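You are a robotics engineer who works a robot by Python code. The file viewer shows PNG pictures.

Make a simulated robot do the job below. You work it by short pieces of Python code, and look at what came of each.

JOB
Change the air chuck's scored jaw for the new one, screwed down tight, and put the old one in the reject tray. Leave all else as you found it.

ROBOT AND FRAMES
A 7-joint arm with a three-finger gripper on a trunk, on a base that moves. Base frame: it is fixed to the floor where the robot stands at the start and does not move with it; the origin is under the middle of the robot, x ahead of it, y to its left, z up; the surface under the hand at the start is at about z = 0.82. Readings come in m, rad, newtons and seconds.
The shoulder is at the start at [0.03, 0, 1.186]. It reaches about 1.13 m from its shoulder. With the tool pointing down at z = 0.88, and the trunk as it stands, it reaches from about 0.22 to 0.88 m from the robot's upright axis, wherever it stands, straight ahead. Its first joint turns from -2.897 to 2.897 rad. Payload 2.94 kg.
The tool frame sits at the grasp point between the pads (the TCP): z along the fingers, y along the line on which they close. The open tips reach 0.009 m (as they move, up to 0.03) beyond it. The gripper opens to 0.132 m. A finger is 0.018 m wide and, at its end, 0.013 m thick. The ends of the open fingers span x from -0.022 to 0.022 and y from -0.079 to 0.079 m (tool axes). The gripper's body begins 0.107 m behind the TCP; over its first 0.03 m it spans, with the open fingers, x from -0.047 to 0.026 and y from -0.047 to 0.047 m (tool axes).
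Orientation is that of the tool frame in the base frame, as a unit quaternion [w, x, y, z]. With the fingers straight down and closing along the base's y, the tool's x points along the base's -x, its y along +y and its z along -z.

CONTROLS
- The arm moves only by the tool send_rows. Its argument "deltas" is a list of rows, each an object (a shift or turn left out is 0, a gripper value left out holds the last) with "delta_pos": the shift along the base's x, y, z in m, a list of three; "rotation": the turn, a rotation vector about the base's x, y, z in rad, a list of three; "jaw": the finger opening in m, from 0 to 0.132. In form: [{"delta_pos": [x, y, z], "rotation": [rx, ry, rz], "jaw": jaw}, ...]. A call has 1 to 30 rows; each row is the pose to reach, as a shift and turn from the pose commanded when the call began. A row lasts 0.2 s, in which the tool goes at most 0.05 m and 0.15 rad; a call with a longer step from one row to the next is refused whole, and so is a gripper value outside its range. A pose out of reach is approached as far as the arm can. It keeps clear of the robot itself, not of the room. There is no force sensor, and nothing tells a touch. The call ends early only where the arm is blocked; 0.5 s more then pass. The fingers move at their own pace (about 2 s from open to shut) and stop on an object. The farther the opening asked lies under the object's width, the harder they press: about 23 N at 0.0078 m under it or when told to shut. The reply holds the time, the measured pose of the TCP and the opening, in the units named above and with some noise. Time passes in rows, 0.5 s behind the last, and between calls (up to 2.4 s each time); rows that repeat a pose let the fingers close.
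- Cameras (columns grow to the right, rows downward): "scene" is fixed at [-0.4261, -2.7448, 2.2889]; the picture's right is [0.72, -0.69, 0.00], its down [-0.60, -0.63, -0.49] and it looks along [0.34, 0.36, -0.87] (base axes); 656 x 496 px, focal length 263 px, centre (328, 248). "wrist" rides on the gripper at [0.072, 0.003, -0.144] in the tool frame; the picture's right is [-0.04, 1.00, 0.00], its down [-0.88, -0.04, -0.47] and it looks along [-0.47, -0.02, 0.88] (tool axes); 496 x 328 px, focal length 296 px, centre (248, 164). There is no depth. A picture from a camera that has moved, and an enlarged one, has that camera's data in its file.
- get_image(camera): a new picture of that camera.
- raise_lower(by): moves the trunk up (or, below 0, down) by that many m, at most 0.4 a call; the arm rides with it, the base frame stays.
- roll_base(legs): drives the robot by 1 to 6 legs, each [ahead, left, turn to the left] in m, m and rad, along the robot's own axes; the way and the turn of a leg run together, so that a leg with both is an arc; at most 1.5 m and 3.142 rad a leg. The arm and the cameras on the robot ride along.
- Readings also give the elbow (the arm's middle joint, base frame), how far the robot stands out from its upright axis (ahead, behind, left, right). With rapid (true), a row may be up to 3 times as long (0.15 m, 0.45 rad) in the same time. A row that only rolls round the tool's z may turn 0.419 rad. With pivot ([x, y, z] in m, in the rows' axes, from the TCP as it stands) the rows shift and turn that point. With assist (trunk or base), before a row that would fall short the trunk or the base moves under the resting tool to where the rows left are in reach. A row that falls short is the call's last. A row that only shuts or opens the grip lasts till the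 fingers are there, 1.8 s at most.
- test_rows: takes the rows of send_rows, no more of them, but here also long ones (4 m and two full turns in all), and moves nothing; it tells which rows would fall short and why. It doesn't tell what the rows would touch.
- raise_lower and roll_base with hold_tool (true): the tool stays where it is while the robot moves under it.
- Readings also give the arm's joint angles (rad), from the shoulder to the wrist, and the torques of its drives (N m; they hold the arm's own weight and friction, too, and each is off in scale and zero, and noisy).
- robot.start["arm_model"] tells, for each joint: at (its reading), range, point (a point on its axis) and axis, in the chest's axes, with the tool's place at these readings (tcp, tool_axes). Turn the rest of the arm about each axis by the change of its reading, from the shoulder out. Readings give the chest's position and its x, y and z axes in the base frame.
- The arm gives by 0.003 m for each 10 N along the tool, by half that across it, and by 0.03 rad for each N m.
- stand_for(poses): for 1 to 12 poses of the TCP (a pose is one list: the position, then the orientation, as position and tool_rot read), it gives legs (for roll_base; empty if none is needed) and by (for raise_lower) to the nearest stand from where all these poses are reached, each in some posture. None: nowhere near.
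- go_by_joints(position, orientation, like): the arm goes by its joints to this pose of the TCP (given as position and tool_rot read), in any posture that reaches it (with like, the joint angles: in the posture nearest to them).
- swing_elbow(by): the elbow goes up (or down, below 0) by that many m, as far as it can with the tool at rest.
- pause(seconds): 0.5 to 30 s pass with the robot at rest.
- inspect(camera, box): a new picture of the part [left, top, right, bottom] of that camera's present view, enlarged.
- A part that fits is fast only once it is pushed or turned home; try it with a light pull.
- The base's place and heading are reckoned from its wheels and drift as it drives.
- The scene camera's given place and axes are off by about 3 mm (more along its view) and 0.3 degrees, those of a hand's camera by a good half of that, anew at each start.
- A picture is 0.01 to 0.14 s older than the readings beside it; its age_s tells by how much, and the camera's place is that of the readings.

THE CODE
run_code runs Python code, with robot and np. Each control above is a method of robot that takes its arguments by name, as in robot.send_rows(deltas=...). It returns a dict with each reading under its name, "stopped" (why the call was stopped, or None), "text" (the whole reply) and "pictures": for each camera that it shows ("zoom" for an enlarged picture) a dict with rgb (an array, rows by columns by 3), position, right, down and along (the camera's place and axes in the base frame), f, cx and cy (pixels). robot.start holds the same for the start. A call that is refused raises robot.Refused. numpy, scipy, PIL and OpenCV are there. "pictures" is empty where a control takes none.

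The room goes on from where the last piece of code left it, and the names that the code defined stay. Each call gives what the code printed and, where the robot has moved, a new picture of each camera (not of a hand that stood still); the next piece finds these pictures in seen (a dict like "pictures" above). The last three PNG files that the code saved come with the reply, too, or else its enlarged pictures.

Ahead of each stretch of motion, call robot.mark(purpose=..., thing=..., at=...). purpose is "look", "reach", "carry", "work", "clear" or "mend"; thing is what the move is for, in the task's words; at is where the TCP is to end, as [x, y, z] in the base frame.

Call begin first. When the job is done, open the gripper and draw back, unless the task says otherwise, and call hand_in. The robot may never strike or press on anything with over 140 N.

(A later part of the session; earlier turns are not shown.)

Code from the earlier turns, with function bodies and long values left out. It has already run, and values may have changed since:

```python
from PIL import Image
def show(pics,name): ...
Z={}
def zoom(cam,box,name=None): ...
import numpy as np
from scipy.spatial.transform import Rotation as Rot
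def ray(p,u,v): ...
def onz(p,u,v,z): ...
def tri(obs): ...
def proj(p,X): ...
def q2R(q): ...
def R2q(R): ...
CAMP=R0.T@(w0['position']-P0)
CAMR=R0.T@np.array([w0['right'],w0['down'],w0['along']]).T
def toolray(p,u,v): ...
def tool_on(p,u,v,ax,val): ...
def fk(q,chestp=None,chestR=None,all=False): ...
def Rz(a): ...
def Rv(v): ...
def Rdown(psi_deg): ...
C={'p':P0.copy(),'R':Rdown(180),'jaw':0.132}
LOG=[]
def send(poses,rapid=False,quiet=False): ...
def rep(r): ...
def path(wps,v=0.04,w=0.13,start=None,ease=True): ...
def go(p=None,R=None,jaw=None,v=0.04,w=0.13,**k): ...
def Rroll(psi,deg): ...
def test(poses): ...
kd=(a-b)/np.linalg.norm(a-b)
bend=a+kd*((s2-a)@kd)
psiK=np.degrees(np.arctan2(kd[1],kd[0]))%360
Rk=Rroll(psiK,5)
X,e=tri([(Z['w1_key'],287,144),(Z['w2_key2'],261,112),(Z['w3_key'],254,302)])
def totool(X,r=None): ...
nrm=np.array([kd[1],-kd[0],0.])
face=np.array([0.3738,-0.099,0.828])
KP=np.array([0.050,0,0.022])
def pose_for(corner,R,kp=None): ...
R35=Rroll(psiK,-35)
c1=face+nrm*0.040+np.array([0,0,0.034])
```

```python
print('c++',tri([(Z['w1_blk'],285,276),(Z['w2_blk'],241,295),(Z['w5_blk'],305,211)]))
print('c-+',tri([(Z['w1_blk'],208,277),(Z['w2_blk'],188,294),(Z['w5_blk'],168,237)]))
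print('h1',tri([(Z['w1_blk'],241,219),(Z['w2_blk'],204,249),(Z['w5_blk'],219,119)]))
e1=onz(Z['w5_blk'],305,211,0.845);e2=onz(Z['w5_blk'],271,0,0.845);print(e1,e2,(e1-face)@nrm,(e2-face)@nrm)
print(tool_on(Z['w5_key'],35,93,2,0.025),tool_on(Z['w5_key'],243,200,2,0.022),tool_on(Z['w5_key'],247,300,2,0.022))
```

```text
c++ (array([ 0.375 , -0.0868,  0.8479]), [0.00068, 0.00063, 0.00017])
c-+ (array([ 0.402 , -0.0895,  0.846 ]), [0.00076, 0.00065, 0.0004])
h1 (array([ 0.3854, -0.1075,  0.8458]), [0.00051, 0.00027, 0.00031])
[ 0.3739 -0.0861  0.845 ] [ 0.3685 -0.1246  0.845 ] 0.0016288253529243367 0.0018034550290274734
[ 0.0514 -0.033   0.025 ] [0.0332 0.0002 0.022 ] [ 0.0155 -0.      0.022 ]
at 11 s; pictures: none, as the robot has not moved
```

```python
KP=np.array([0.051,0,0.022]);Lk=0.033
Q=face+nrm*0.0008+np.array([0,0,0.003])
up=np.array([0,0,1.]);tow=-nrm
def arc(phi,beta,pen):
    f=np.radians(phi);u=tow*np.cos(f)-up*np.sin(f);w=tow*np.sin(f)+up*np.cos(f)
    c=Q+tow*pen-Lk*u-0.0027*w;R=Rroll(psiK,beta)
    return (pose_for(c,R),R,0.0)
rows=path([arc(40,-35,-0.004)],v=0.006)+[arc(40,-35,-0.001),arc(40,-35,0.001)]
n=14
for i in range(1,n+1):
    f=i/n;rows.append(arc(40+50*f,-35+35*f,0.001))
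robot.mark(purpose='work',thing='hex key',at=rows[-1][0].tolist())
r=send(rows)
zoom('wrist',[170,25,320,125],'w6_key')
zoom('scene',[172,85,202,108],'s6')
```

```text
t 15.4 pos [0.3775, -0.0476, 0.8885] err mm [-0.63  0.52  2.5 ] rot err deg [-0.15  0.17 -0.36] gap 0.0054
   q [0.138, 0.166, 0.496, 2.232, -0.002, 0.246, -1.567] tau [-1.89, -17.45, -16.72, -7.98, -0.28, -0.82, -0.12]
at 15 s; pictures: scene, wrist, 061_zoom.png, 062_zoom.png
```

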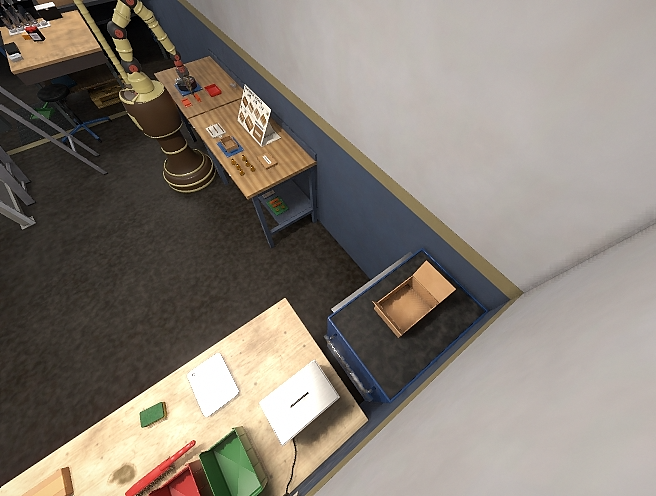

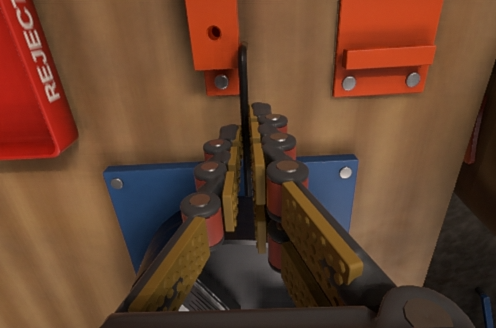

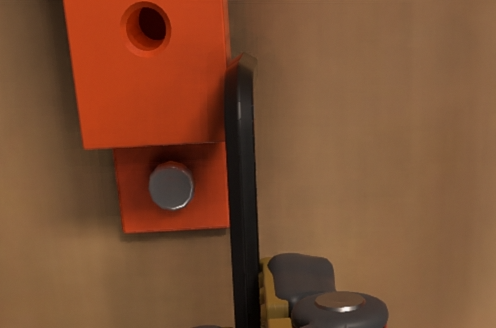

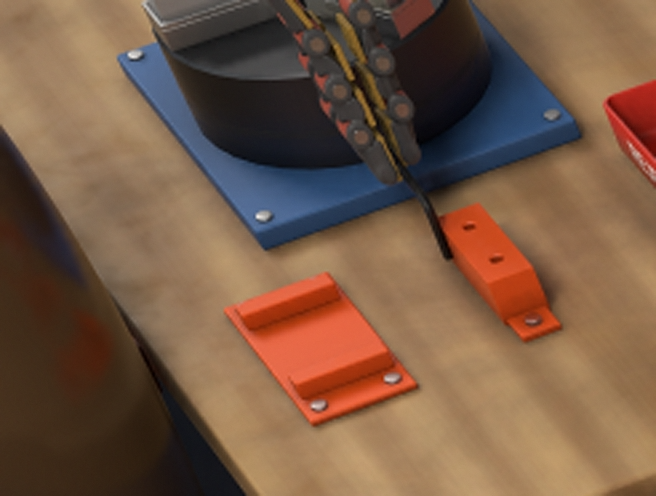

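```python
import cv2
def rectify(p,center,half,z,res=500,gain=1.0,psi=None,gamma=1.0):
    """top view, +x up, +y left (or heading psi up)"""
    a=np.radians(psi or 0);ex=np.array([np.cos(a),np.sin(a),0]);ey=np.array([-np.sin(a),np.cos(a),0])
    t=(np.arange(res)+0.5)/res*2*half-half
    X=np.array([center[0],center[1],z])[None,None,:]-t[:,None,None]*ex-t[None,:,None]*ey
    d=X-p['position'];zz=d@p['along']
    u=p['cx']+p['f']*(d@p['right'])/zz-0.5;v=p['cy']+p['f']*(d@p['down'])/zz-0.5
    im=cv2.remap(np.ascontiguousarray(p['rgb']),u.astype('f4'),v.astype('f4'),cv2.INTER_CUBIC)
    return np.clip(255*(im/255.*gain)**gamma,0,255).astype('u1')
SO=np.array([0.4398,0.0333,0.9237])
TIP=np.array([0.051,0,0.058])
def tip_pose(X,psi,tip=None,jaw=0.0):
    R=Rdown(psi);return (np.array(X)-R@(TIP if tip is None else tip),R,jaw)
robot.mark(purpose='carry',thing='hex key',at=tip_pose(SO+[0,0,0.008],30)[0].tolist())
r=send(path([(C['p']+nrm*0.006+[0,-0.003,0.01],C['R'],0),(C['p']+[0.005,-0.01,0.10],Rdown(245),0),(tip_pose(SO+[0,-0.05,0.035],215)),tip_pose(SO+[0.006,-0.008,0.02],190)],v=0.035))
zoom('wrist',[200,15,290,75],'w7_a')
zoom('wrist',[150,0,350,132],'w7_b')
```

```text
t 18.9 pos [0.4953, 0.035, 1.0028] err mm [-0.73  0.84  1.1 ] rot err deg [-0.24  0.09  0.1 ] gap 0.0054
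   q [-0.073, 0.169, 0.311, 2.009, -0.002, 0.649, -0.101] tau [-1.05, -20.51, -18.5, -10.91, -0.15, -0.02, -0.02]
at 19 s; pictures: scene, wrist, 065_zoom.png, 066_zoom.png
```

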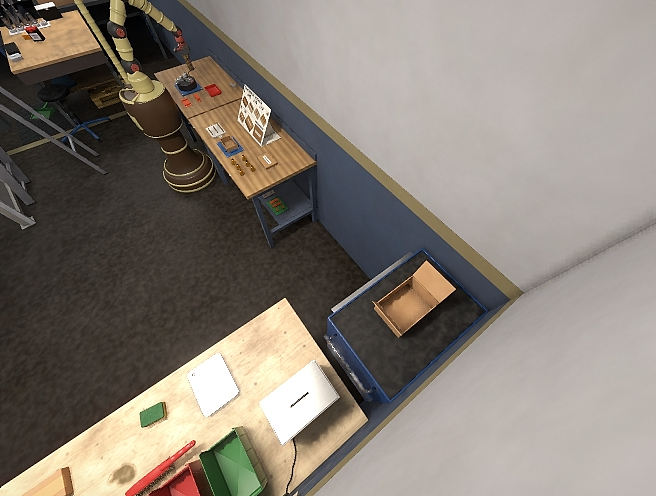

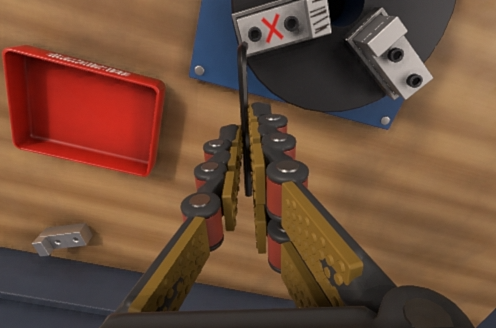

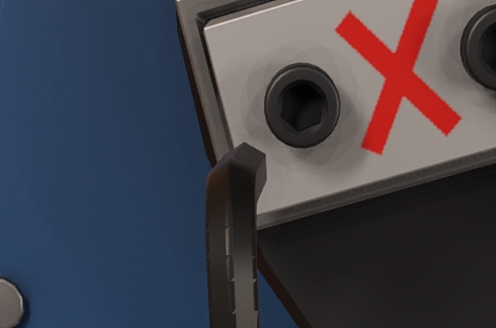

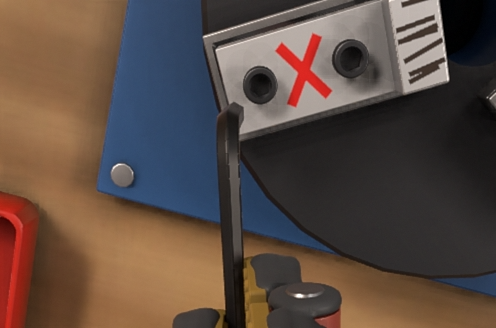

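```python
Z['w7']=seen['wrist']
zoom('wrist',[20,205,110,265],'w7_new')
zoom('wrist',[235,0,335,66],'w7_c')
zoom('wrist',[215,20,275,80],'w7_d')
def crop(p,box,scale=4,gain=1.0,gamma=1.0):
    im=p['rgb'][box[1]:box[3],box[0]:box[2]]
    im=cv2.resize(im,None,fx=scale,fy=scale,interpolation=cv2.INTER_CUBIC)
    return np.clip(255*(im/255.*gain)**gamma,0,255).astype('u1')
def save(im,n): Image.fromarray(im).save(n)
save(crop(Z['w7_a'],[180,50,360,240],5,2.0,0.8),'a.png')
save(Z['w7_new']['rgb'],'b.png');save(crop(Z['w7_c'],[0,0,496,328],2),'c.png')
print({k:v for k,v in Z['w7_d'].items() if k!='rgb'},{k:v for k,v in Z['w7_a'].items() if k!='rgb'})
```

```text
{'position': array([0.423 , 0.025 , 1.1457]), 'right': array([-0.1321,  0.9912, -0.0017]), 'down': array([0.8712, 0.1169, 0.4768]), 'along': array([ 0.4729,  0.0616, -0.879 ]), 'f': 1619.0, 'cx': 264.4, 'cy': 787.2, 'age_s': 0.036} {'position': array([0.423 , 0.025 , 1.1457]), 'right': array([-0.1321,  0.9912, -0.0017]), 'down': array([0.8712, 0.1169, 0.4768]), 'along': array([ 0.4729,  0.0616, -0.879 ]), 'f': 1619.0, 'cx': 264.4, 'cy': 814.5, 'age_s': 0.036}
at 19 s; pictures: a.png, b.png, c.png
```

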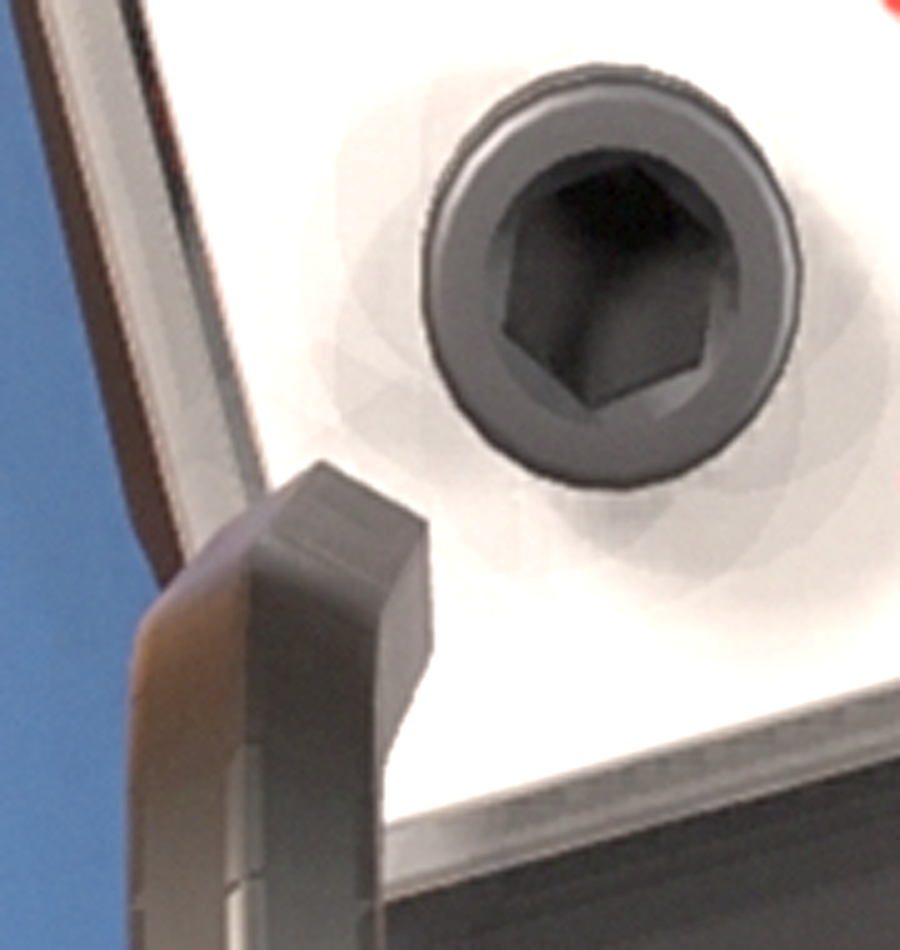

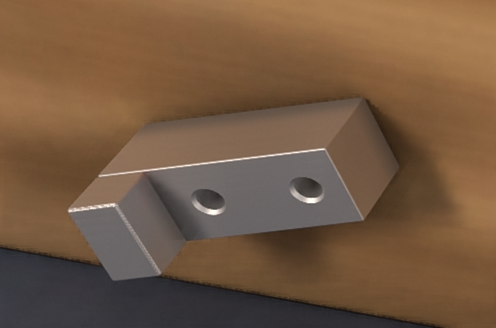

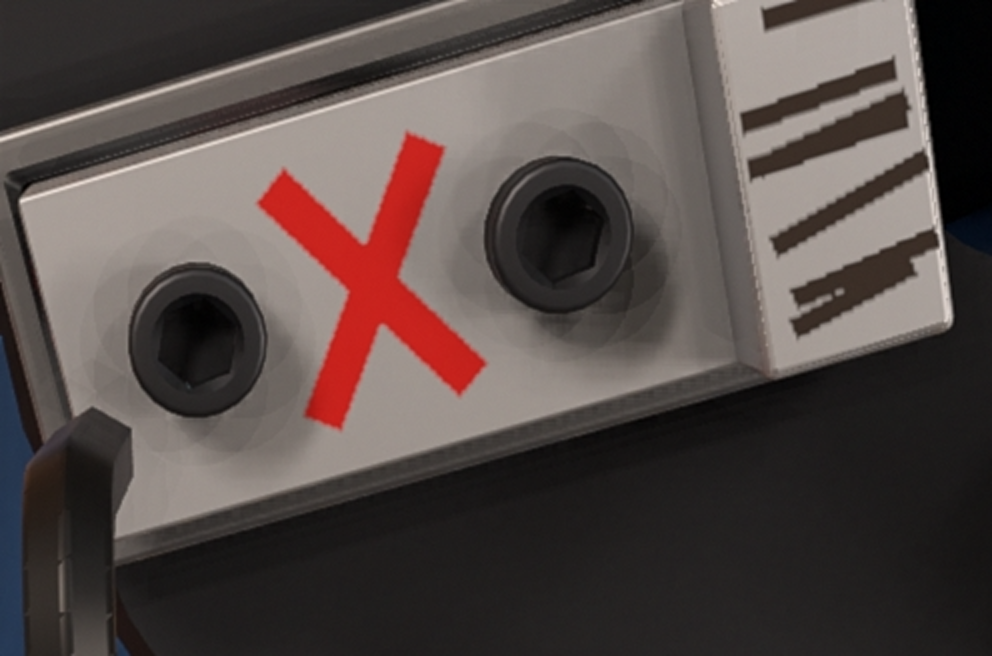

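```python
def cp(u,v,box=(180,50),s=5): return box[0]+u/s,box[1]+v/s
p=Z['w7_a']
for z in (0.054,0.058,0.062):
    A,B,Cc=[tool_on(p,*cp(*uv),2,z)*1000 for uv in [(322,460),(428,520),(433,650)]]
    print(z,A,B,Cc,'ctr',A+Cc-B,np.linalg.norm(A-B),np.linalg.norm(B-Cc),np.linalg.norm(A-Cc))
for z in (0.022,0.026):
    print(z,[tool_on(p,*cp(*uv),2,z)*1000 for uv in [(131,700),(379,700),(134,940),(383,940)]])
    print([tool_on(Z['w7_b'],*uv,2,z)*1000 for uv in [(224,300),(244,300)]])
print('outer',tri([(Z['w0_old'],122,233),(Z['w2_jaw'],195,299),(p,*cp(612.5,285))]))
print('outer',tri([(Z['w2_jaw'],195,299),(p,*cp(612.5,285))]),tri([(Z['w0_old'],122,233),(p,*cp(612.5,285))]))
print('inner',tri([(Z['w0_old'],211,184),(Z['w7_c'],280,118)]))
so=onz(p,*cp(612.5,285),0.9237);si=onz(Z['w7_c'],280,118,0.9237);print(so,si,np.linalg.norm(so-si),np.degrees(np.arctan2(*(so-si)[[1,0]])))
H=[onz(p,*cp(*uv),0.9237) for uv in [(633,163),(702,367),(593,410),(503,333)]]
for h in H: print(np.linalg.norm(h-so)*1000,np.degrees(np.arctan2(*(h-so)[[1,0]]))%60)
save(np.hstack([rectify(Z['w7_c'],so,0.006,0.9237,500,3,gamma=0.8),rectify(Z['w7_c'],si,0.006,0.9237,500,3,gamma=0.8)]),'a.png')
print('step',tri([(Z['w0_old'],200,117),(Z['w7_c'],385,188)]),tri([(Z['w0_old'],246,91),(Z['w7_c'],476,164)]))
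print('step',tri([(Z['w0_old'],275,217),(Z['w7_c'],385,188)]),tri([(Z['w0_old'],320,194),(Z['w7_c'],476,164)]))
print('jawtop',tri([(Z['w0_old'],66,198),(Z['w7_c'],9,97),(Z['w2_jaw'],213,242)]))
```

```text
0.054 [53.0914  1.3697 54.    ] [51.7246  3.7061 54.    ] [48.9594  3.699  54.    ] ctr [50.3261  1.3626 54.    ] 2.7068196765792094 2.76524020234894 4.743333551715547
0.058 [52.6888  1.3137 58.    ] [51.2943  3.6976 58.    ] [48.4729  3.6903 58.    ] ctr [49.8674  1.3065 58.    ] 2.7617905914910716 2.8213975390158113 4.839662608034311
0.062 [52.2862  1.2577 62.    ] [50.8639  3.689  62.    ] [47.9864  3.6816 62.    ] ctr [49.4087  1.2503 62.    ] 2.816761506402922 2.877554875682682 4.935991664353056
0.022 [array([52.2099, -2.0527, 22.    ]), array([51.9991,  2.6957, 22.    ]), array([47.831 , -2.2629, 22.    ]), array([47.6163,  2.5686, 22.    ])]
[array([12.8954, -2.709 , 22.    ]), array([12.6834,  2.0188, 22.    ])]
0.026 [array([51.7079, -2.2025, 26.    ]), array([51.492 ,  2.6609, 26.    ]), array([47.2227, -2.4178, 26.    ]), array([47.0029,  2.5307, 26.    ])]
[array([11.4401, -2.8748, 26.    ]), array([11.223 ,  1.9676, 26.    ])]
outer (array([0.4403, 0.0327, 0.9233]), [0.00023, 0.00102, 0.00119])
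outer (array([0.4405, 0.0327, 0.9233]), [0.0011, 0.0011]) (array([0.4409, 0.0319, 0.9219]), [0.00044, 0.00044])
inner (array([0.4309, 0.0556, 0.9222]), [0.00038, 0.00038])
[0.4412 0.0319 0.9237] [0.4313 0.0555 0.9237] 0.025571965477558675 -67.14407828219626
2.8522376270824856 57.86230593592933
2.9809026088468245 57.74195304863797
2.9555434418253475 58.59199766724497
2.9737404182738856 59.64696863032623
step (array([0.4257, 0.0676, 0.9356]), [0.01153, 0.01153]) (array([0.4212, 0.0787, 0.9356]), [0.01162, 0.01162])
step (array([0.4373, 0.0707, 0.9281]), [0.00046, 0.00046]) (array([0.4327, 0.0822, 0.9285]), [0.00045, 0.00045])
jawtop (array([0.4331, 0.0193, 0.9179]), [0.00013, 0.00132, 0.00134])
at 19 s; pictures: a.png
```

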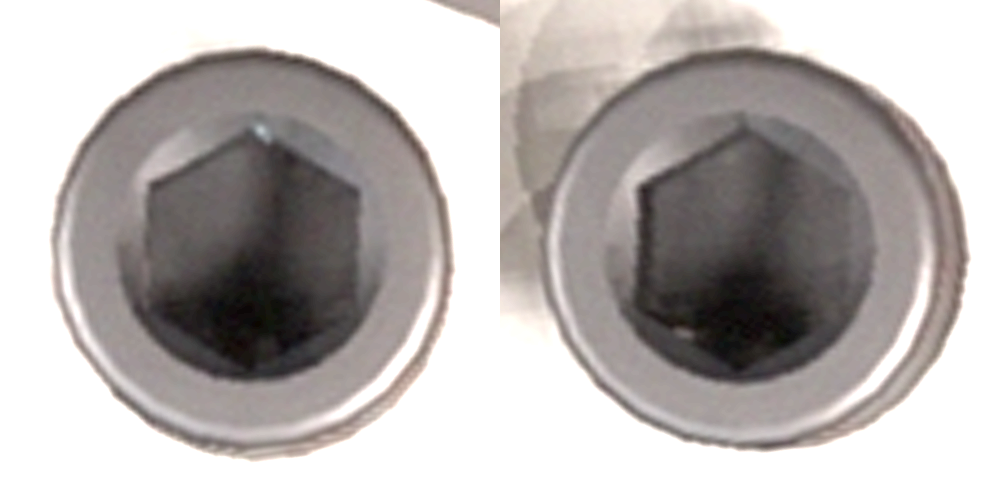

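```python
TIP=np.array([0.0498,0.0013,0.059])
SO=np.array([0.4410,0.0320,0.923]);SI=np.array([0.4311,0.0556,0.923])
def swing(X0,X1,psi0,psi1,step=7.5,tip=None,jaw=0.0,ease=True):
    n=int(np.ceil(abs(psi1-psi0)/step))+(1 if ease else 0)
    w=np.ones(n)
    if ease and n>2: w[0]=w[-1]=0.5
    s=np.cumsum(w)/w.sum()
    return [tip_pose(np.array(X0)+f*(np.array(X1)-X0),psi0+f*(psi1-psi0),tip,jaw) for f in s]
def cur_tip(tip=None): return C['p']+C['R']@(TIP if tip is None else tip)
robot.mark(purpose='carry',thing='hex key',at=tip_pose(SO+[0,0,0.008],59.5)[0].tolist())
r=send(swing(cur_tip(),SO+[0,0,0.008],190,59.5,8.2))
zoom('wrist',[200,15,290,75],'w8_a')
b=proj(seen['scene'],SO);print(b)
zoom('scene',[int(b[0])-12,int(b[1])-12,int(b[0])+12,int(b[1])+6],'s8')
```

```text
t 22.8 pos [0.4147, -0.0096, 0.99] err mm [0.1  0.65 0.  ] rot err deg [-0.1  -0.06 -0.17] gap 0.0054
   q [0.026, 0.009, 0.389, 2.189, 0.0, 0.55, 2.079] tau [-1.82, -16.55, -17.41, -10.1, -0.01, -0.05, -0.03]
[190.3441  79.0651]
at 23 s; pictures: scene, wrist, 072_zoom.png, 073_zoom.png
```

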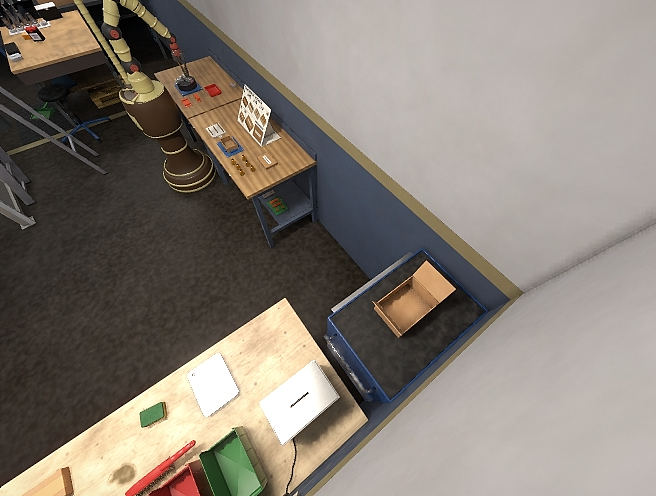

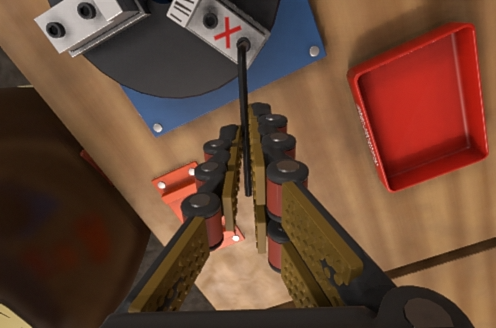

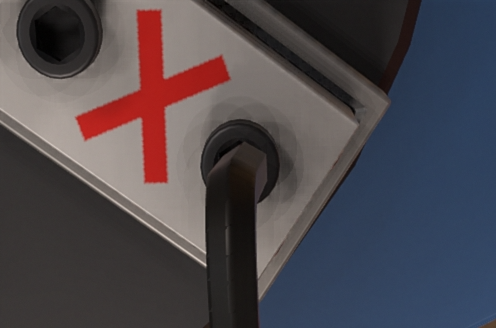

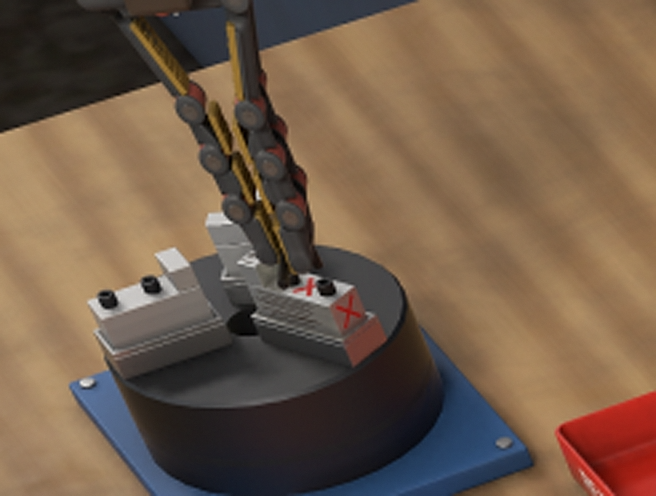

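```python
from scipy.optimize import least_squares
from scipy.ndimage import map_coordinates,gaussian_filter
F=np.diag([1.,-1,-1])
def handpic(p):
    q=dict(p);q['position']=F@CAMP;M=F@CAMR;q['right'],q['down'],q['along']=M[:,0],M[:,1],M[:,2];return q
def samp(p,X,g=None):
    if g is None: g=p['rgb'].astype(float).mean(2)
    d=X-p['position'];zz=d@p['along']
    u=p['cx']+p['f']*(d@p['right'])/zz-0.5;v=p['cy']+p['f']*(d@p['down'])/zz-0.5
    return map_coordinates(g,[v,u],order=1,mode='nearest')
RH=0.00478
def head_fit(p,c0,z,excl=None,hh=0.0055,free_r=False,draw=True,span=0.0022):
    """p: picture (any frame with z up); c0: guess of centre; z: top of the head"""
    g=gaussian_filter(p['rgb'].astype(float).max(2),0.7);g=np.log(g+12)
    c=np.array(c0[:2],float);cam=p['position'];k=(cam[2]-z)/(cam[2]-z+hh);rr=RH
    def model(cc,th,r):
        e=np.c_[np.cos(th),np.sin(th)]
        cb=cam[:2]+(cc-cam[:2])*k-cc
        b=e@cb;rb=b+np.sqrt(np.maximum((r*k)**2-(cb@cb-b*b),1e-12))
        return np.maximum(r,rb)
    for it,sp in enumerate((span,0.0012,0.0006)):
        th=np.radians(np.arange(0,360,4.));t=np.linspace(-sp,sp,89)
        R_=model(c,th,rr)[:,None]+t[None,:]
        X=np.stack([c[0]+R_*np.cos(th)[:,None],c[1]+R_*np.sin(th)[:,None],np.full(R_.shape,z)],-1)
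        I=samp(p,X,g);D=np.gradient(I,axis=1)
        j=D.argmax(1);st=D.max(1)/(t[1]-t[0])
        E=X[np.arange(len(th)),j][:,:2]
        ok=(j>1)&(j<87)&(st>0.35*np.percentile(st,80))
        if excl is not None: ok&=~excl(E)
        def res(x):
            d=E[ok]-x[:2]*1e-3;return (np.linalg.norm(d,axis=1)-model(x[:2]*1e-3,np.arctan2(d[:,1],d[:,0]),x[2]*1e-3 if free_r else rr))*1e3
        s=least_squares(res,np.r_[c*1e3,rr*1e3],loss='cauchy',f_scale=0.08 if it else 0.3);c=s.x[:2]*1e-3
        if free_r: rr=s.x[2]*1e-3
    rs=np.abs(res(s.x));info=dict(n=int(ok.sum()),inl=int((rs<0.15).sum()),r=round(rr*1e3,3))
    im=None
    if draw:
        hw=0.008;im=rectify(p,c,hw,z,400,2.2,gamma=0.8).copy()
        px=lambda Y:(int(round((hw-(Y[1]-c[1]))/hw*200)),int(round((hw-(Y[0]-c[0]))/hw*200)))
        for Y in E[ok]: cv2.circle(im,px(Y),1,(0,255,0),-1)
        cv2.circle(im,(200,200),int(round(0.00315/hw*200)),(255,255,0),1)
    return c,info,im
def key_excl(zplane):
    hp=F@CAMP
    def ex(E):
        # silhouette of the long arm and tip, seen in the plane zplane
        k=(hp[2]-zplane)/(hp[2]+0.027)
        yc=hp[1]+(KY-hp[1])*k
        kt=(hp[2]-zplane)/(hp[2]+TIP[2]);tc=hp[:2]+((F@TIP)[:2]-hp[:2])*kt
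        return ((np.abs(E[:,1]-yc)<0.0025*k+0.0005)&(E[:,0]<tc[0]+0.002))|(np.linalg.norm(E-tc,axis=1)<0.0035)
    return ex
KY=-0.0002
def see_screw(X,p=None,name=None,**k):
    """offset of the screw from the key tip, in the hand frame and in base axes"""
    p=p or zoom('wrist',[200,15,290,75])
    r=C['r'];Xh=F@(C['R'].T@(np.array(X)-C['p']))
    zh=X[2]-r['position'][2]
    c,info,im=head_fit(handpic(p),Xh,zh,key_excl(zh),**k)
    off=np.r_[c-(F@TIP)[:2],0];offb=C['R']@F@off
    print('offset hand mm',np.round(off[:2]*1e3,2),'base mm',np.round(offb[:2]*1e3,2),info,'screw by readings',onz(p,*proj(handpic(p),np.r_[c,zh]),X[2]))
    if name: save(im,name)
    return offb,im
offb,im=see_screw(SO,Z['w8_a'])
c,info,im2=head_fit(Z['w7_a'],SO,0.923,free_r=True);print(c,info)
c,info,im3=head_fit(Z['w8_a'],SI,0.923,free_r=True);print(c,info)
c,info,im4=head_fit(Z['w7_c'],SI,0.923,free_r=True);print(c,info)
save(np.hstack([im,im2,im3]),'a.png')
```

```text
offset hand mm [-0.73  0.81] base mm [-1.07 -0.21] {'n': 54, 'inl': 47, 'r': 4.78} screw by readings [0.4369 0.0331 0.923 ]
[0.4413 0.0319] {'n': 90, 'inl': 90, 'r': np.float64(4.784)}
[0.4273 0.0558] {'n': 79, 'inl': 42, 'r': np.float64(3.755)}
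[0.4313 0.0558] {'n': 79, 'inl': 77, 'r': np.float64(4.806)}
at 23 s; pictures: a.png
```

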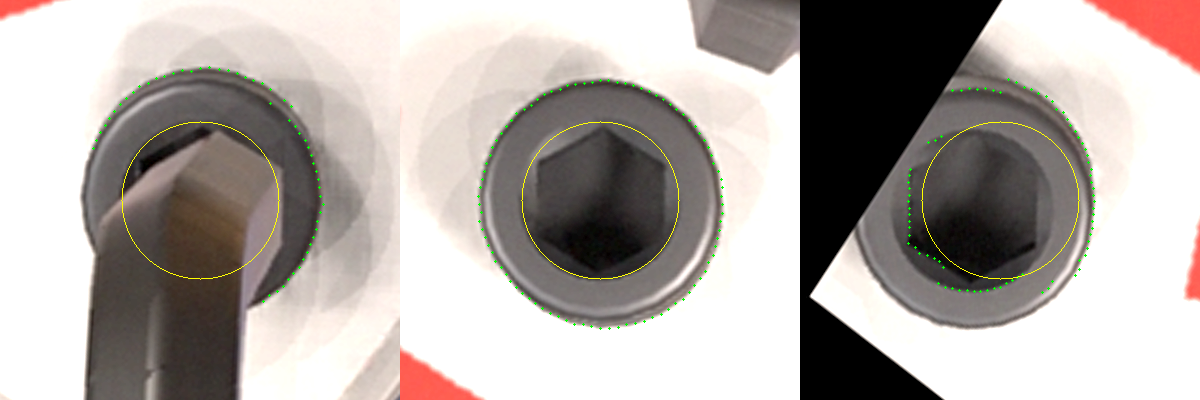

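```python
for name,li in [('w1',0),('w2',1),('w3',2),('w4_key',3),('w5',4),('w6_key',5),('w7',6),('w8_a',7)]:
    p=Z[name];cp_,cR,r=LOG[li];R=q2R(r['tool_rot']);M=R.T@np.array([p['right'],p['down'],p['along']]).T
    M2=cR.T@np.array([p['right'],p['down'],p['along']]).T
    fp,fR=fk(r['joint angles'],np.array(r['chest position']),r['chest axes'])
    print(name,R.T@(p['position']-np.array(r['position']))*1e3,np.degrees(Rot.from_matrix(M@CAMR.T).as_rotvec()),'| cmd',cR.T@(p['position']-cp_)*1e3,np.degrees(Rot.from_matrix(M2@CAMR.T).as_rotvec()))
    print('      fk-read',(fp-r['position'])*1e3,'chest',r['chest position'],r['robot x, y, heading'],r['trunk travel left (down, up)'])
print(len(LOG))
```

```text
w1 [  71.2697    3.9752 -143.5665] [ 0.1846 -0.0211 -0.1591] | cmd [  71.4735    3.6165 -143.8   ] [-0.0629 -0.0875 -0.1882]
      fk-read [-3.4564 -0.8607  0.8929] chest [0.0028, 0.0007, 1.1841] [-0.0011, -0.0043, -0.003] [-0.25, 0.29]
w2 [  72.4772    3.6042 -143.863 ] [ 0.1233 -0.004  -0.1252] | cmd [  70.1904    4.5088 -145.5975] [ 0.161   0.0017 -0.2957]
      fk-read [-3.5651 -2.2596  1.4579] chest [0.0011, 0.0006, 1.1759] [-0.0011, -0.0043, -0.003] [-0.25, 0.29]
w3 [  71.754     2.9556 -144.373 ] [ 0.0169 -0.0493 -0.0052] | cmd [  71.7868    2.1375 -145.9215] [-0.1098 -0.0528 -0.045 ]
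      fk-read [-3.1184 -1.6092 -0.0574] chest [0.0023, 0.0007, 1.1736] [-0.0011, -0.0043, -0.003] [-0.24, 0.3]
w4_key [  71.551     2.8554 -144.4418] [ 0.022   0.0363 -0.1007] | cmd [  71.6153    2.3876 -145.6422] [-0.1877 -0.039  -0.0512]
      fk-read [-1.656  -2.3039  0.5867] chest [0.0025, 0.0006, 1.1736] [-0.0011, -0.0043, -0.003] [-0.24, 0.3]
w5 [  72.4465    4.652  -144.8831] [ 0.1342 -0.0983 -0.1166] | cmd [  72.3128    2.3835 -145.0421] [-0.0893  0.1022 -0.3194]
      fk-read [-1.453  -2.1703  2.7762] chest [0.0062, 0.0006, 1.175] [-0.0011, -0.0043, -0.003] [-0.24, 0.3]
w6_key [  72.5923    4.3378 -142.9706] [ 0.1942 -0.1354 -0.0419] | cmd [  71.7       5.1059 -145.7   ] [0.0437 0.0376 0.3167]
      fk-read [-1.6504 -2.3886  1.1256] chest [0.0037, 0.0006, 1.1751] [-0.0011, -0.0043, -0.003] [-0.24, 0.3]
w7 [  73.2682    2.2879 -142.7384] [-0.0073 -0.2718 -0.0227] | cmd [  73.5057    3.6637 -144.    ] [ 0.2108 -0.1376 -0.1215]
      fk-read [-4.0122 -2.1527  2.0958] chest [0.0041, 0.0022, 1.1752] [-0.0011, -0.0043, -0.003] [-0.24, 0.3]
w8_a [  71.9183    1.0012 -143.9697] [ 0.0729  0.0469 -0.1688] | cmd [  72.6663    0.7133 -143.9   ] [-0.0265 -0.01   -0.0022]
      fk-read [-4.0365 -1.1095  2.5789] chest [0.0037, 0.0017, 1.1748] [-0.0011, -0.0043, -0.003] [-0.24, 0.3]
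8
at 23 s; pictures: none, as the robot has not moved
```

```python
Xh=F@(LOG[6][1].T@(SO-LOG[6][0]));c,info,_=head_fit(handpic(Z['w7_a']),Xh,0.923-1.002)
print('w7 by command',LOG[6][0]+LOG[6][1]@F@np.r_[c,-0.079],info)
AIM=SO+offb
robot.mark(purpose='work',thing='outer screw',at=tip_pose(AIM-[0,0,0.003],59.5)[0].tolist())
r=send(path([tip_pose(AIM+[0,0,0.003],59.5)],v=0.003))
offb,im=see_screw(AIM,name='a.png')
save(crop(zoom('wrist',[200,15,290,75]),[160,90,330,240],5,2.0,0.8),'b.png')
```

```text
w7 by command [0.4411 0.0331 0.9227] {'n': 90, 'inl': 90, 'r': 4.78}
t 23.7 pos [0.4133, -0.011, 0.9878] err mm [-0.24 -0.54  2.8 ] rot err deg [-0.04 -0.16 -0.01] gap 0.0054
   q [0.031, 0.012, 0.394, 2.19, 0.002, 0.539, 2.072] tau [-0.92, -15.97, -15.84, -9.67, -0.15, -0.18, 0.06]
offset hand mm [1.01 0.58] base mm [0.02 1.17] {'n': 54, 'inl': 50, 'r': 4.78} screw by readings [0.4374 0.0327 0.923 ]
at 24 s; pictures: scene, wrist, a.png, b.png
```

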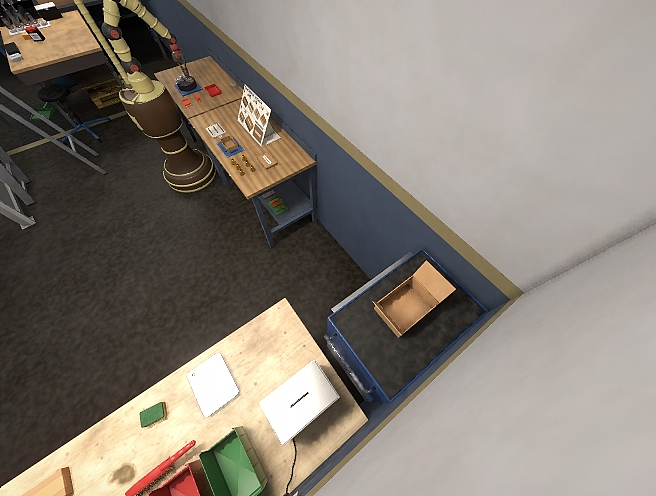

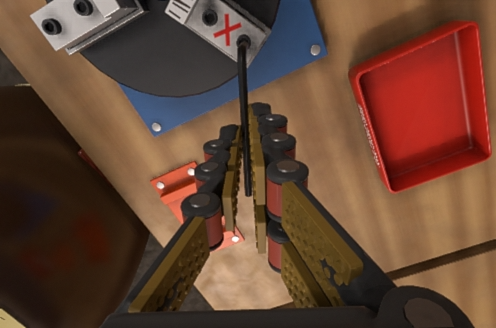

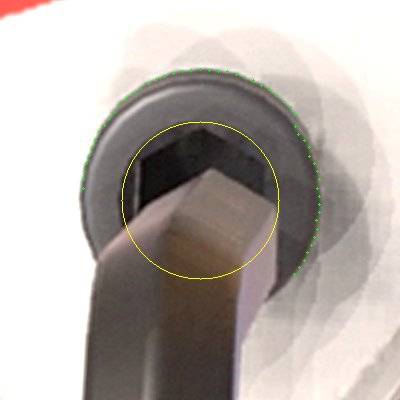

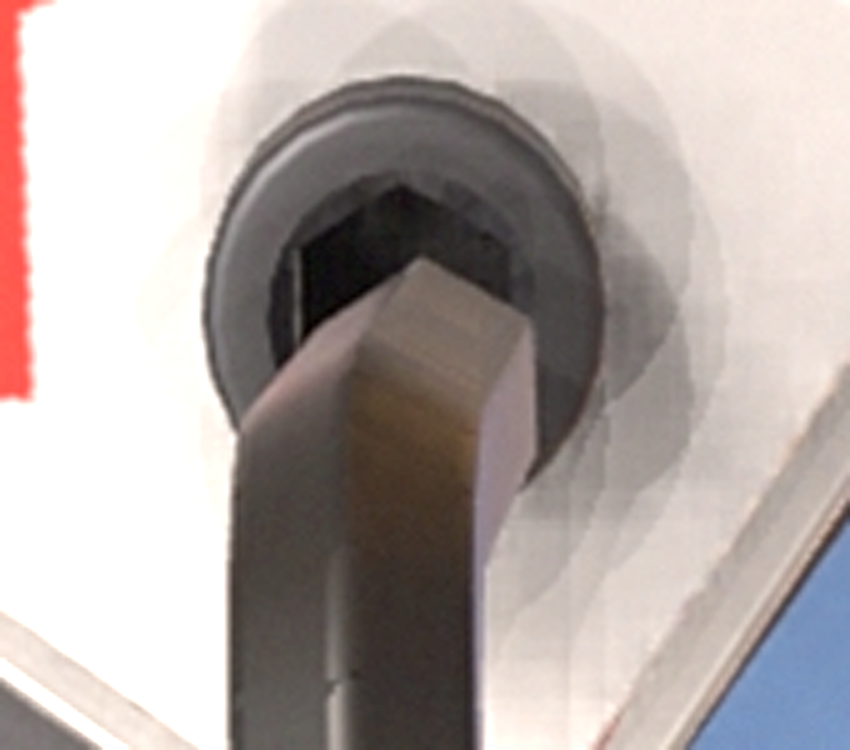

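```python
for i in range(2):
    r=robot.pause(seconds=0.5);C['r']=r;rep(r);print(r['chest position'])
    offb,im=see_screw(AIM,name='a.png')
```

```text
t 24.2 pos [0.4132, -0.0109, 0.9879] err mm [-0.34 -0.44  2.9 ] rot err deg [-0.1  -0.06 -0.01] gap 0.0054
   q [0.031, 0.012, 0.394, 2.19, 0.0, 0.539, 2.072] tau [-1.11, -15.33, -16.74, -10.08, -0.1, 0.0, 0.0]
[0.0039, 0.0018, 1.1749]
offset hand mm [1.01 0.54] base mm [0.05 1.14] {'n': 55, 'inl': 53, 'r': 4.78} screw by readings [0.4374 0.0328 0.923 ]
t 24.7 pos [0.4133, -0.0109, 0.988] err mm [-0.24 -0.44  3.  ] rot err deg [-0.1  -0.06 -0.01] gap 0.0054
   q [0.031, 0.012, 0.394, 2.19, 0.0, 0.539, 2.072] tau [-1.56, -15.84, -16.32, -9.55, -0.14, -0.03, -0.01]
[0.0039, 0.0018, 1.1749]
offset hand mm [0.97 0.58] base mm [-0.    1.13] {'n': 54, 'inl': 52, 'r': 4.78} screw by readings [0.4374 0.0328 0.923 ]
at 25 s; pictures: scene, wrist, a.png
```

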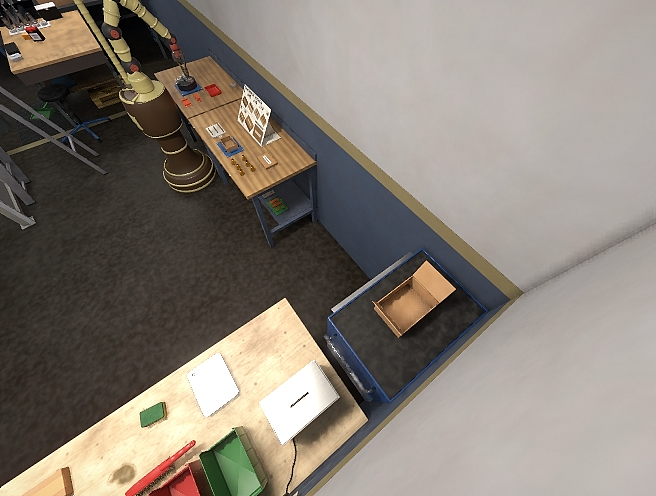

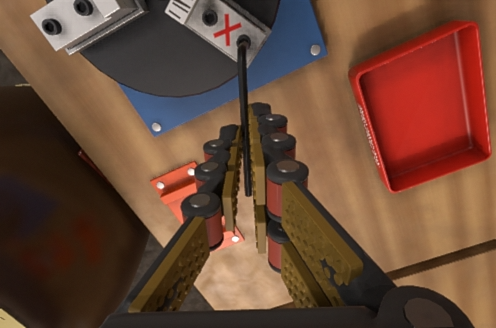

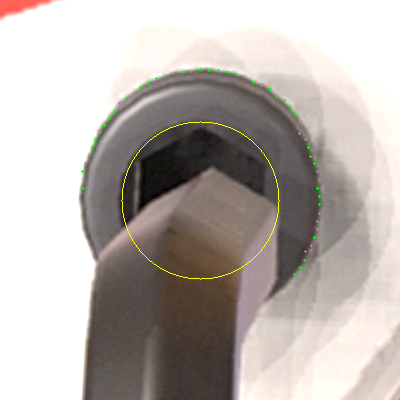

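```python
def nudge(d,n=1,dpsi=0,quiet=False):
    p0=np.array(C['r']['position'])
    r=send([(C['p']+np.array(d)*(i+1)/n,C['R'],C['jaw']) for i in range(n)],quiet=quiet)
    print('   moved mm',np.round((np.array(r['position'])-p0)*1e3,2),'asked',np.round(np.array(d)*1e3,2));return r
r=nudge([0.0,0.0012,0.0])
offb,im=see_screw(AIM,name='a.png')
```

```text
t 25.2 pos [0.4133, -0.0092, 0.9871] err mm [-0.24  0.06  2.1 ] rot err deg [-0.1  -0.06 -0.01] gap 0.0054
   q [0.026, 0.014, 0.394, 2.19, 0.0, 0.538, 2.077] tau [-1.32, -15.2, -16.98, -10.18, 0.0, 0.01, -0.02]
   moved mm [ 0.   1.7 -0.9] asked [0.  1.2 0. ]
offset hand mm [-0.44 -0.02] base mm [-0.21 -0.39] {'n': 57, 'inl': 54, 'r': 4.78} screw by readings [0.4364 0.0325 0.923 ]
at 25 s; pictures: scene, wrist, a.png
```

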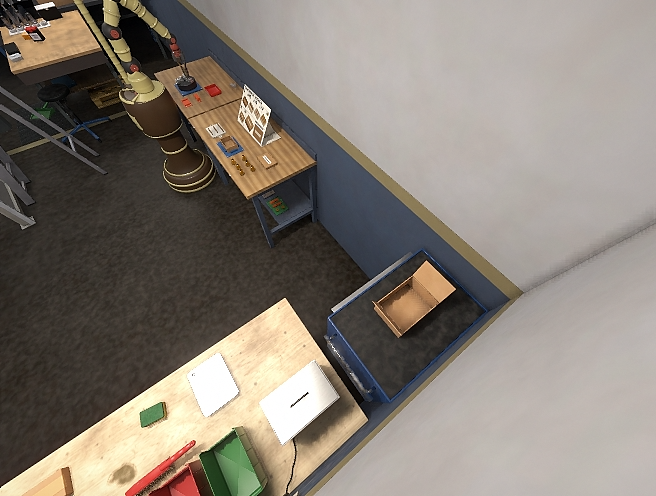

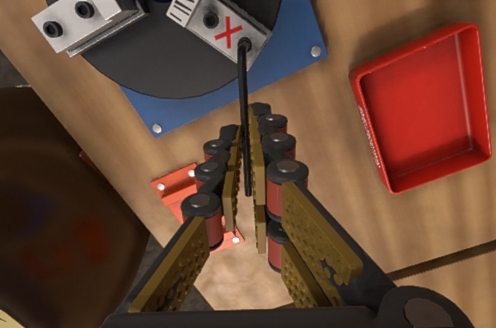

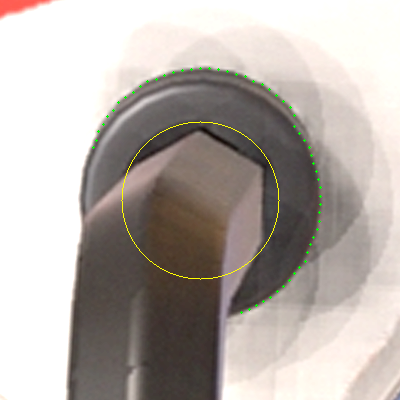

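```python
Z['w9_a']=zoom('wrist',[200,15,290,75])
r=nudge([0,0,-0.003],2)
Z['w10_a']=zoom('wrist',[200,15,290,75])
offb,im=see_screw(AIM,Z['w10_a'])
save(np.hstack([crop(Z[k],[180,100,300,230],4,2.0,0.8) for k in ('w8_a','w9_a','w10_a')]),'b.png')
```

```text
t 26.1 pos [0.4138, -0.0093, 0.9837] err mm [ 0.26 -0.04  1.7 ] rot err deg [-0.1  -0.06 -0.01] gap 0.0054
   q [0.026, 0.016, 0.398, 2.19, 0.0, 0.531, 2.077] tau [-1.63, -15.96, -15.75, -9.71, -0.16, -0.21, 0.02]
   moved mm [ 0.5 -0.1 -3.4] asked [ 0.  0. -3.]
offset hand mm [-0.48 -0.19] base mm [-0.08 -0.51] {'n': 56, 'inl': 51, 'r': 4.78} screw by readings [0.4377 0.0328 0.923 ]
at 26 s; pictures: scene, wrist, b.png
```

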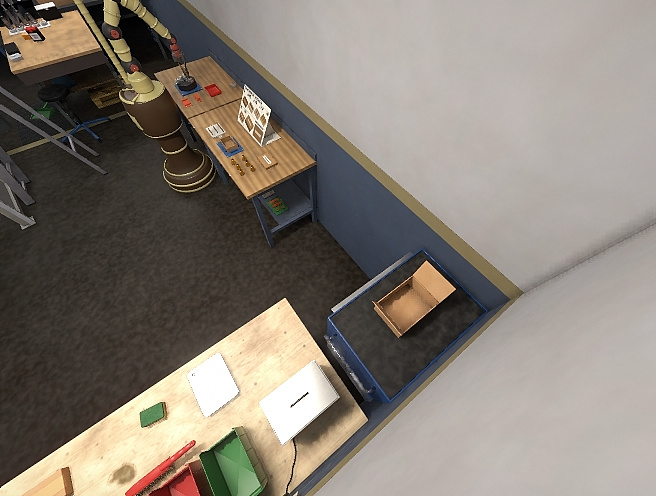

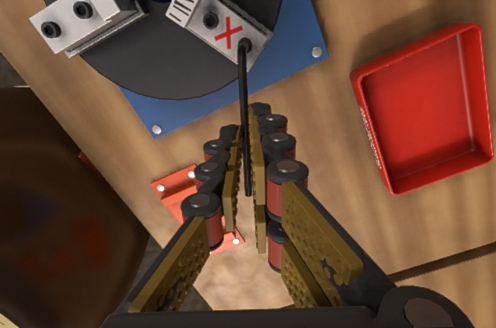

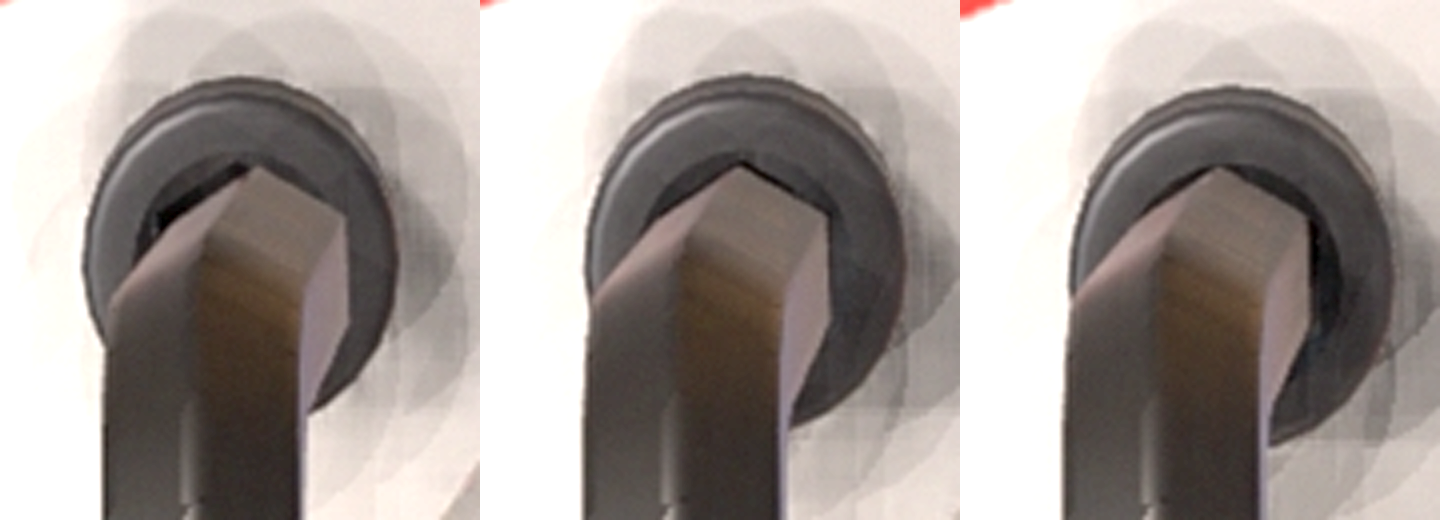

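```python
p0=C['p'].copy()
r=send([(p0+[-0.0002,-0.0004,-0.001],C['R'],0),(p0+[-0.0002,-0.0004,-0.003],C['R'],0),(p0+[-0.0002,-0.0004,-0.005],C['R'],0)])
Z['w11_a']=zoom('wrist',[200,15,290,75])
offb,im=see_screw(AIM,Z['w11_a'])
save(np.hstack([crop(Z[k],[180,100,300,230],4,2.0,0.8) for k in ('w10_a','w11_a')]),'b.png')
```

```text
t 26.9 pos [0.4134, -0.0082, 0.9791] err mm [0.06 1.46 2.1 ] rot err deg [-0.2  -0.11 -0.17] gap 0.0054
   q [0.024, 0.021, 0.405, 2.19, -0.002, 0.518, 2.082] tau [-1.84, -16.21, -15.87, -8.34, -0.13, 0.07, -0.03]
offset hand mm [-1.06  1.26] base mm [-1.62 -0.28] {'n': 24, 'inl': 8, 'r': 4.78} screw by readings [0.4359 0.0324 0.923 ]
at 27 s; pictures: scene, wrist, b.png
```

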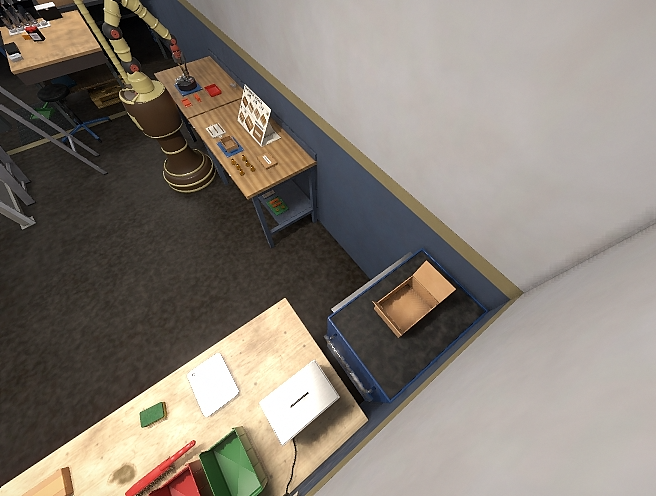

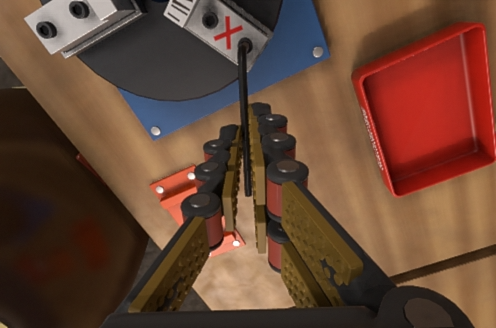

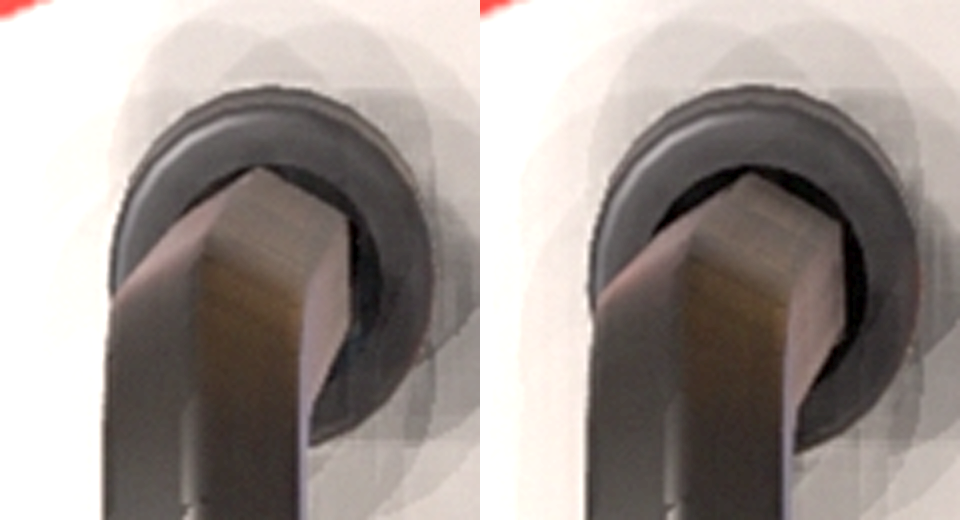

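```python
TIP=np.array([0.0498,0.0013,0.059])
PIV=cur_tip()+[0,0,-0.002]
print(PIV)
rows=[tip_pose(PIV,59.5)]+[tip_pose(PIV,59.5+a) for a in (3,6,9,12)]
robot.mark(purpose='work',thing='outer screw',at=rows[-1][0].tolist())
r=send(rows)
Z['w12_a']=zoom('wrist',[200,15,290,75])
zoom('wrist',[170,25,320,205])
save(np.hstack([crop(Z[k],[180,100,300,230],4,2.0,0.8) for k in ('w11_a','w12_a')]),'b.png')
save(zoom('wrist',[150,25,340,205])['rgb'],'c.png')
```

```text
[0.4397 0.0326 0.916 ]
t 28.4 pos [0.4232, -0.0158, 0.9784] err mm [ 0.5  -1.57  3.4 ] rot err deg [ 0.25  0.04 -0.05] gap 0.0054
   q [0.044, 0.044, 0.403, 2.162, 0.012, 0.529, 1.841] tau [-2.58, -15.11, -14.91, -8.46, -0.01, -0.02, 0.08]
at 28 s; pictures: scene, wrist, b.png, c.png
```

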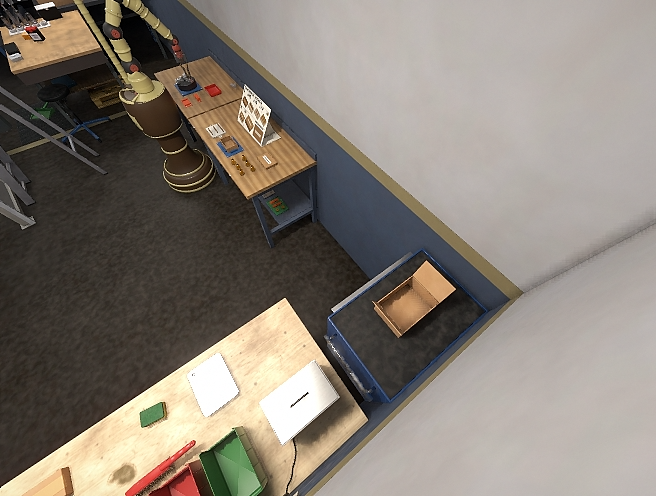

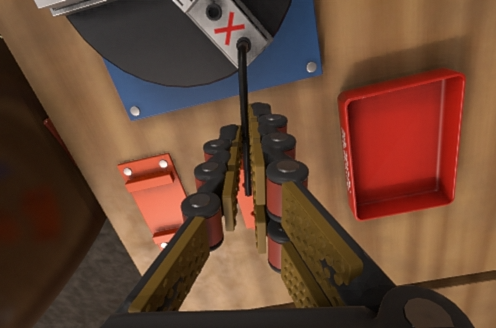

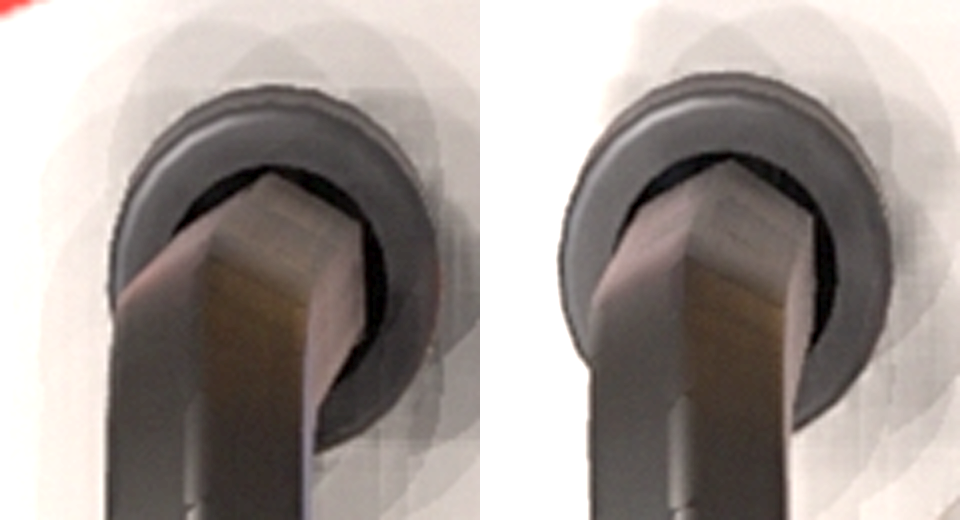

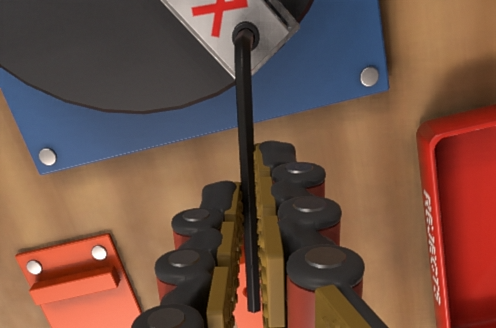

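```python
PIV=PIV+[0,0,0.0007]
rows=[tip_pose(PIV,71.5+a) for a in (4,8,12,16,20,24)]
robot.mark(purpose='work',thing='outer screw',at=rows[-1][0].tolist())
r=send(rows)
Z['w13_a']=zoom('wrist',[200,15,290,75])
save(np.hstack([crop(Z[k],[180,100,300,230],4,2.0,0.8) for k in ('w12_a','w13_a')]),'b.png')
save(zoom('wrist',[150,25,340,205])['rgb'],'c.png')
```

```text
t 30.1 pos [0.4431, -0.0184, 0.9789] err mm [-0.11 -1.29  3.2 ] rot err deg [ 0.25 -0.07 -0.15] gap 0.0054
   q [0.049, 0.079, 0.4, 2.112, 0.009, 0.546, 1.421] tau [-1.62, -16.59, -15.78, -8.93, -0.1, 0.47, -0.09]
at 30 s; pictures: scene, wrist, b.png, c.png
```

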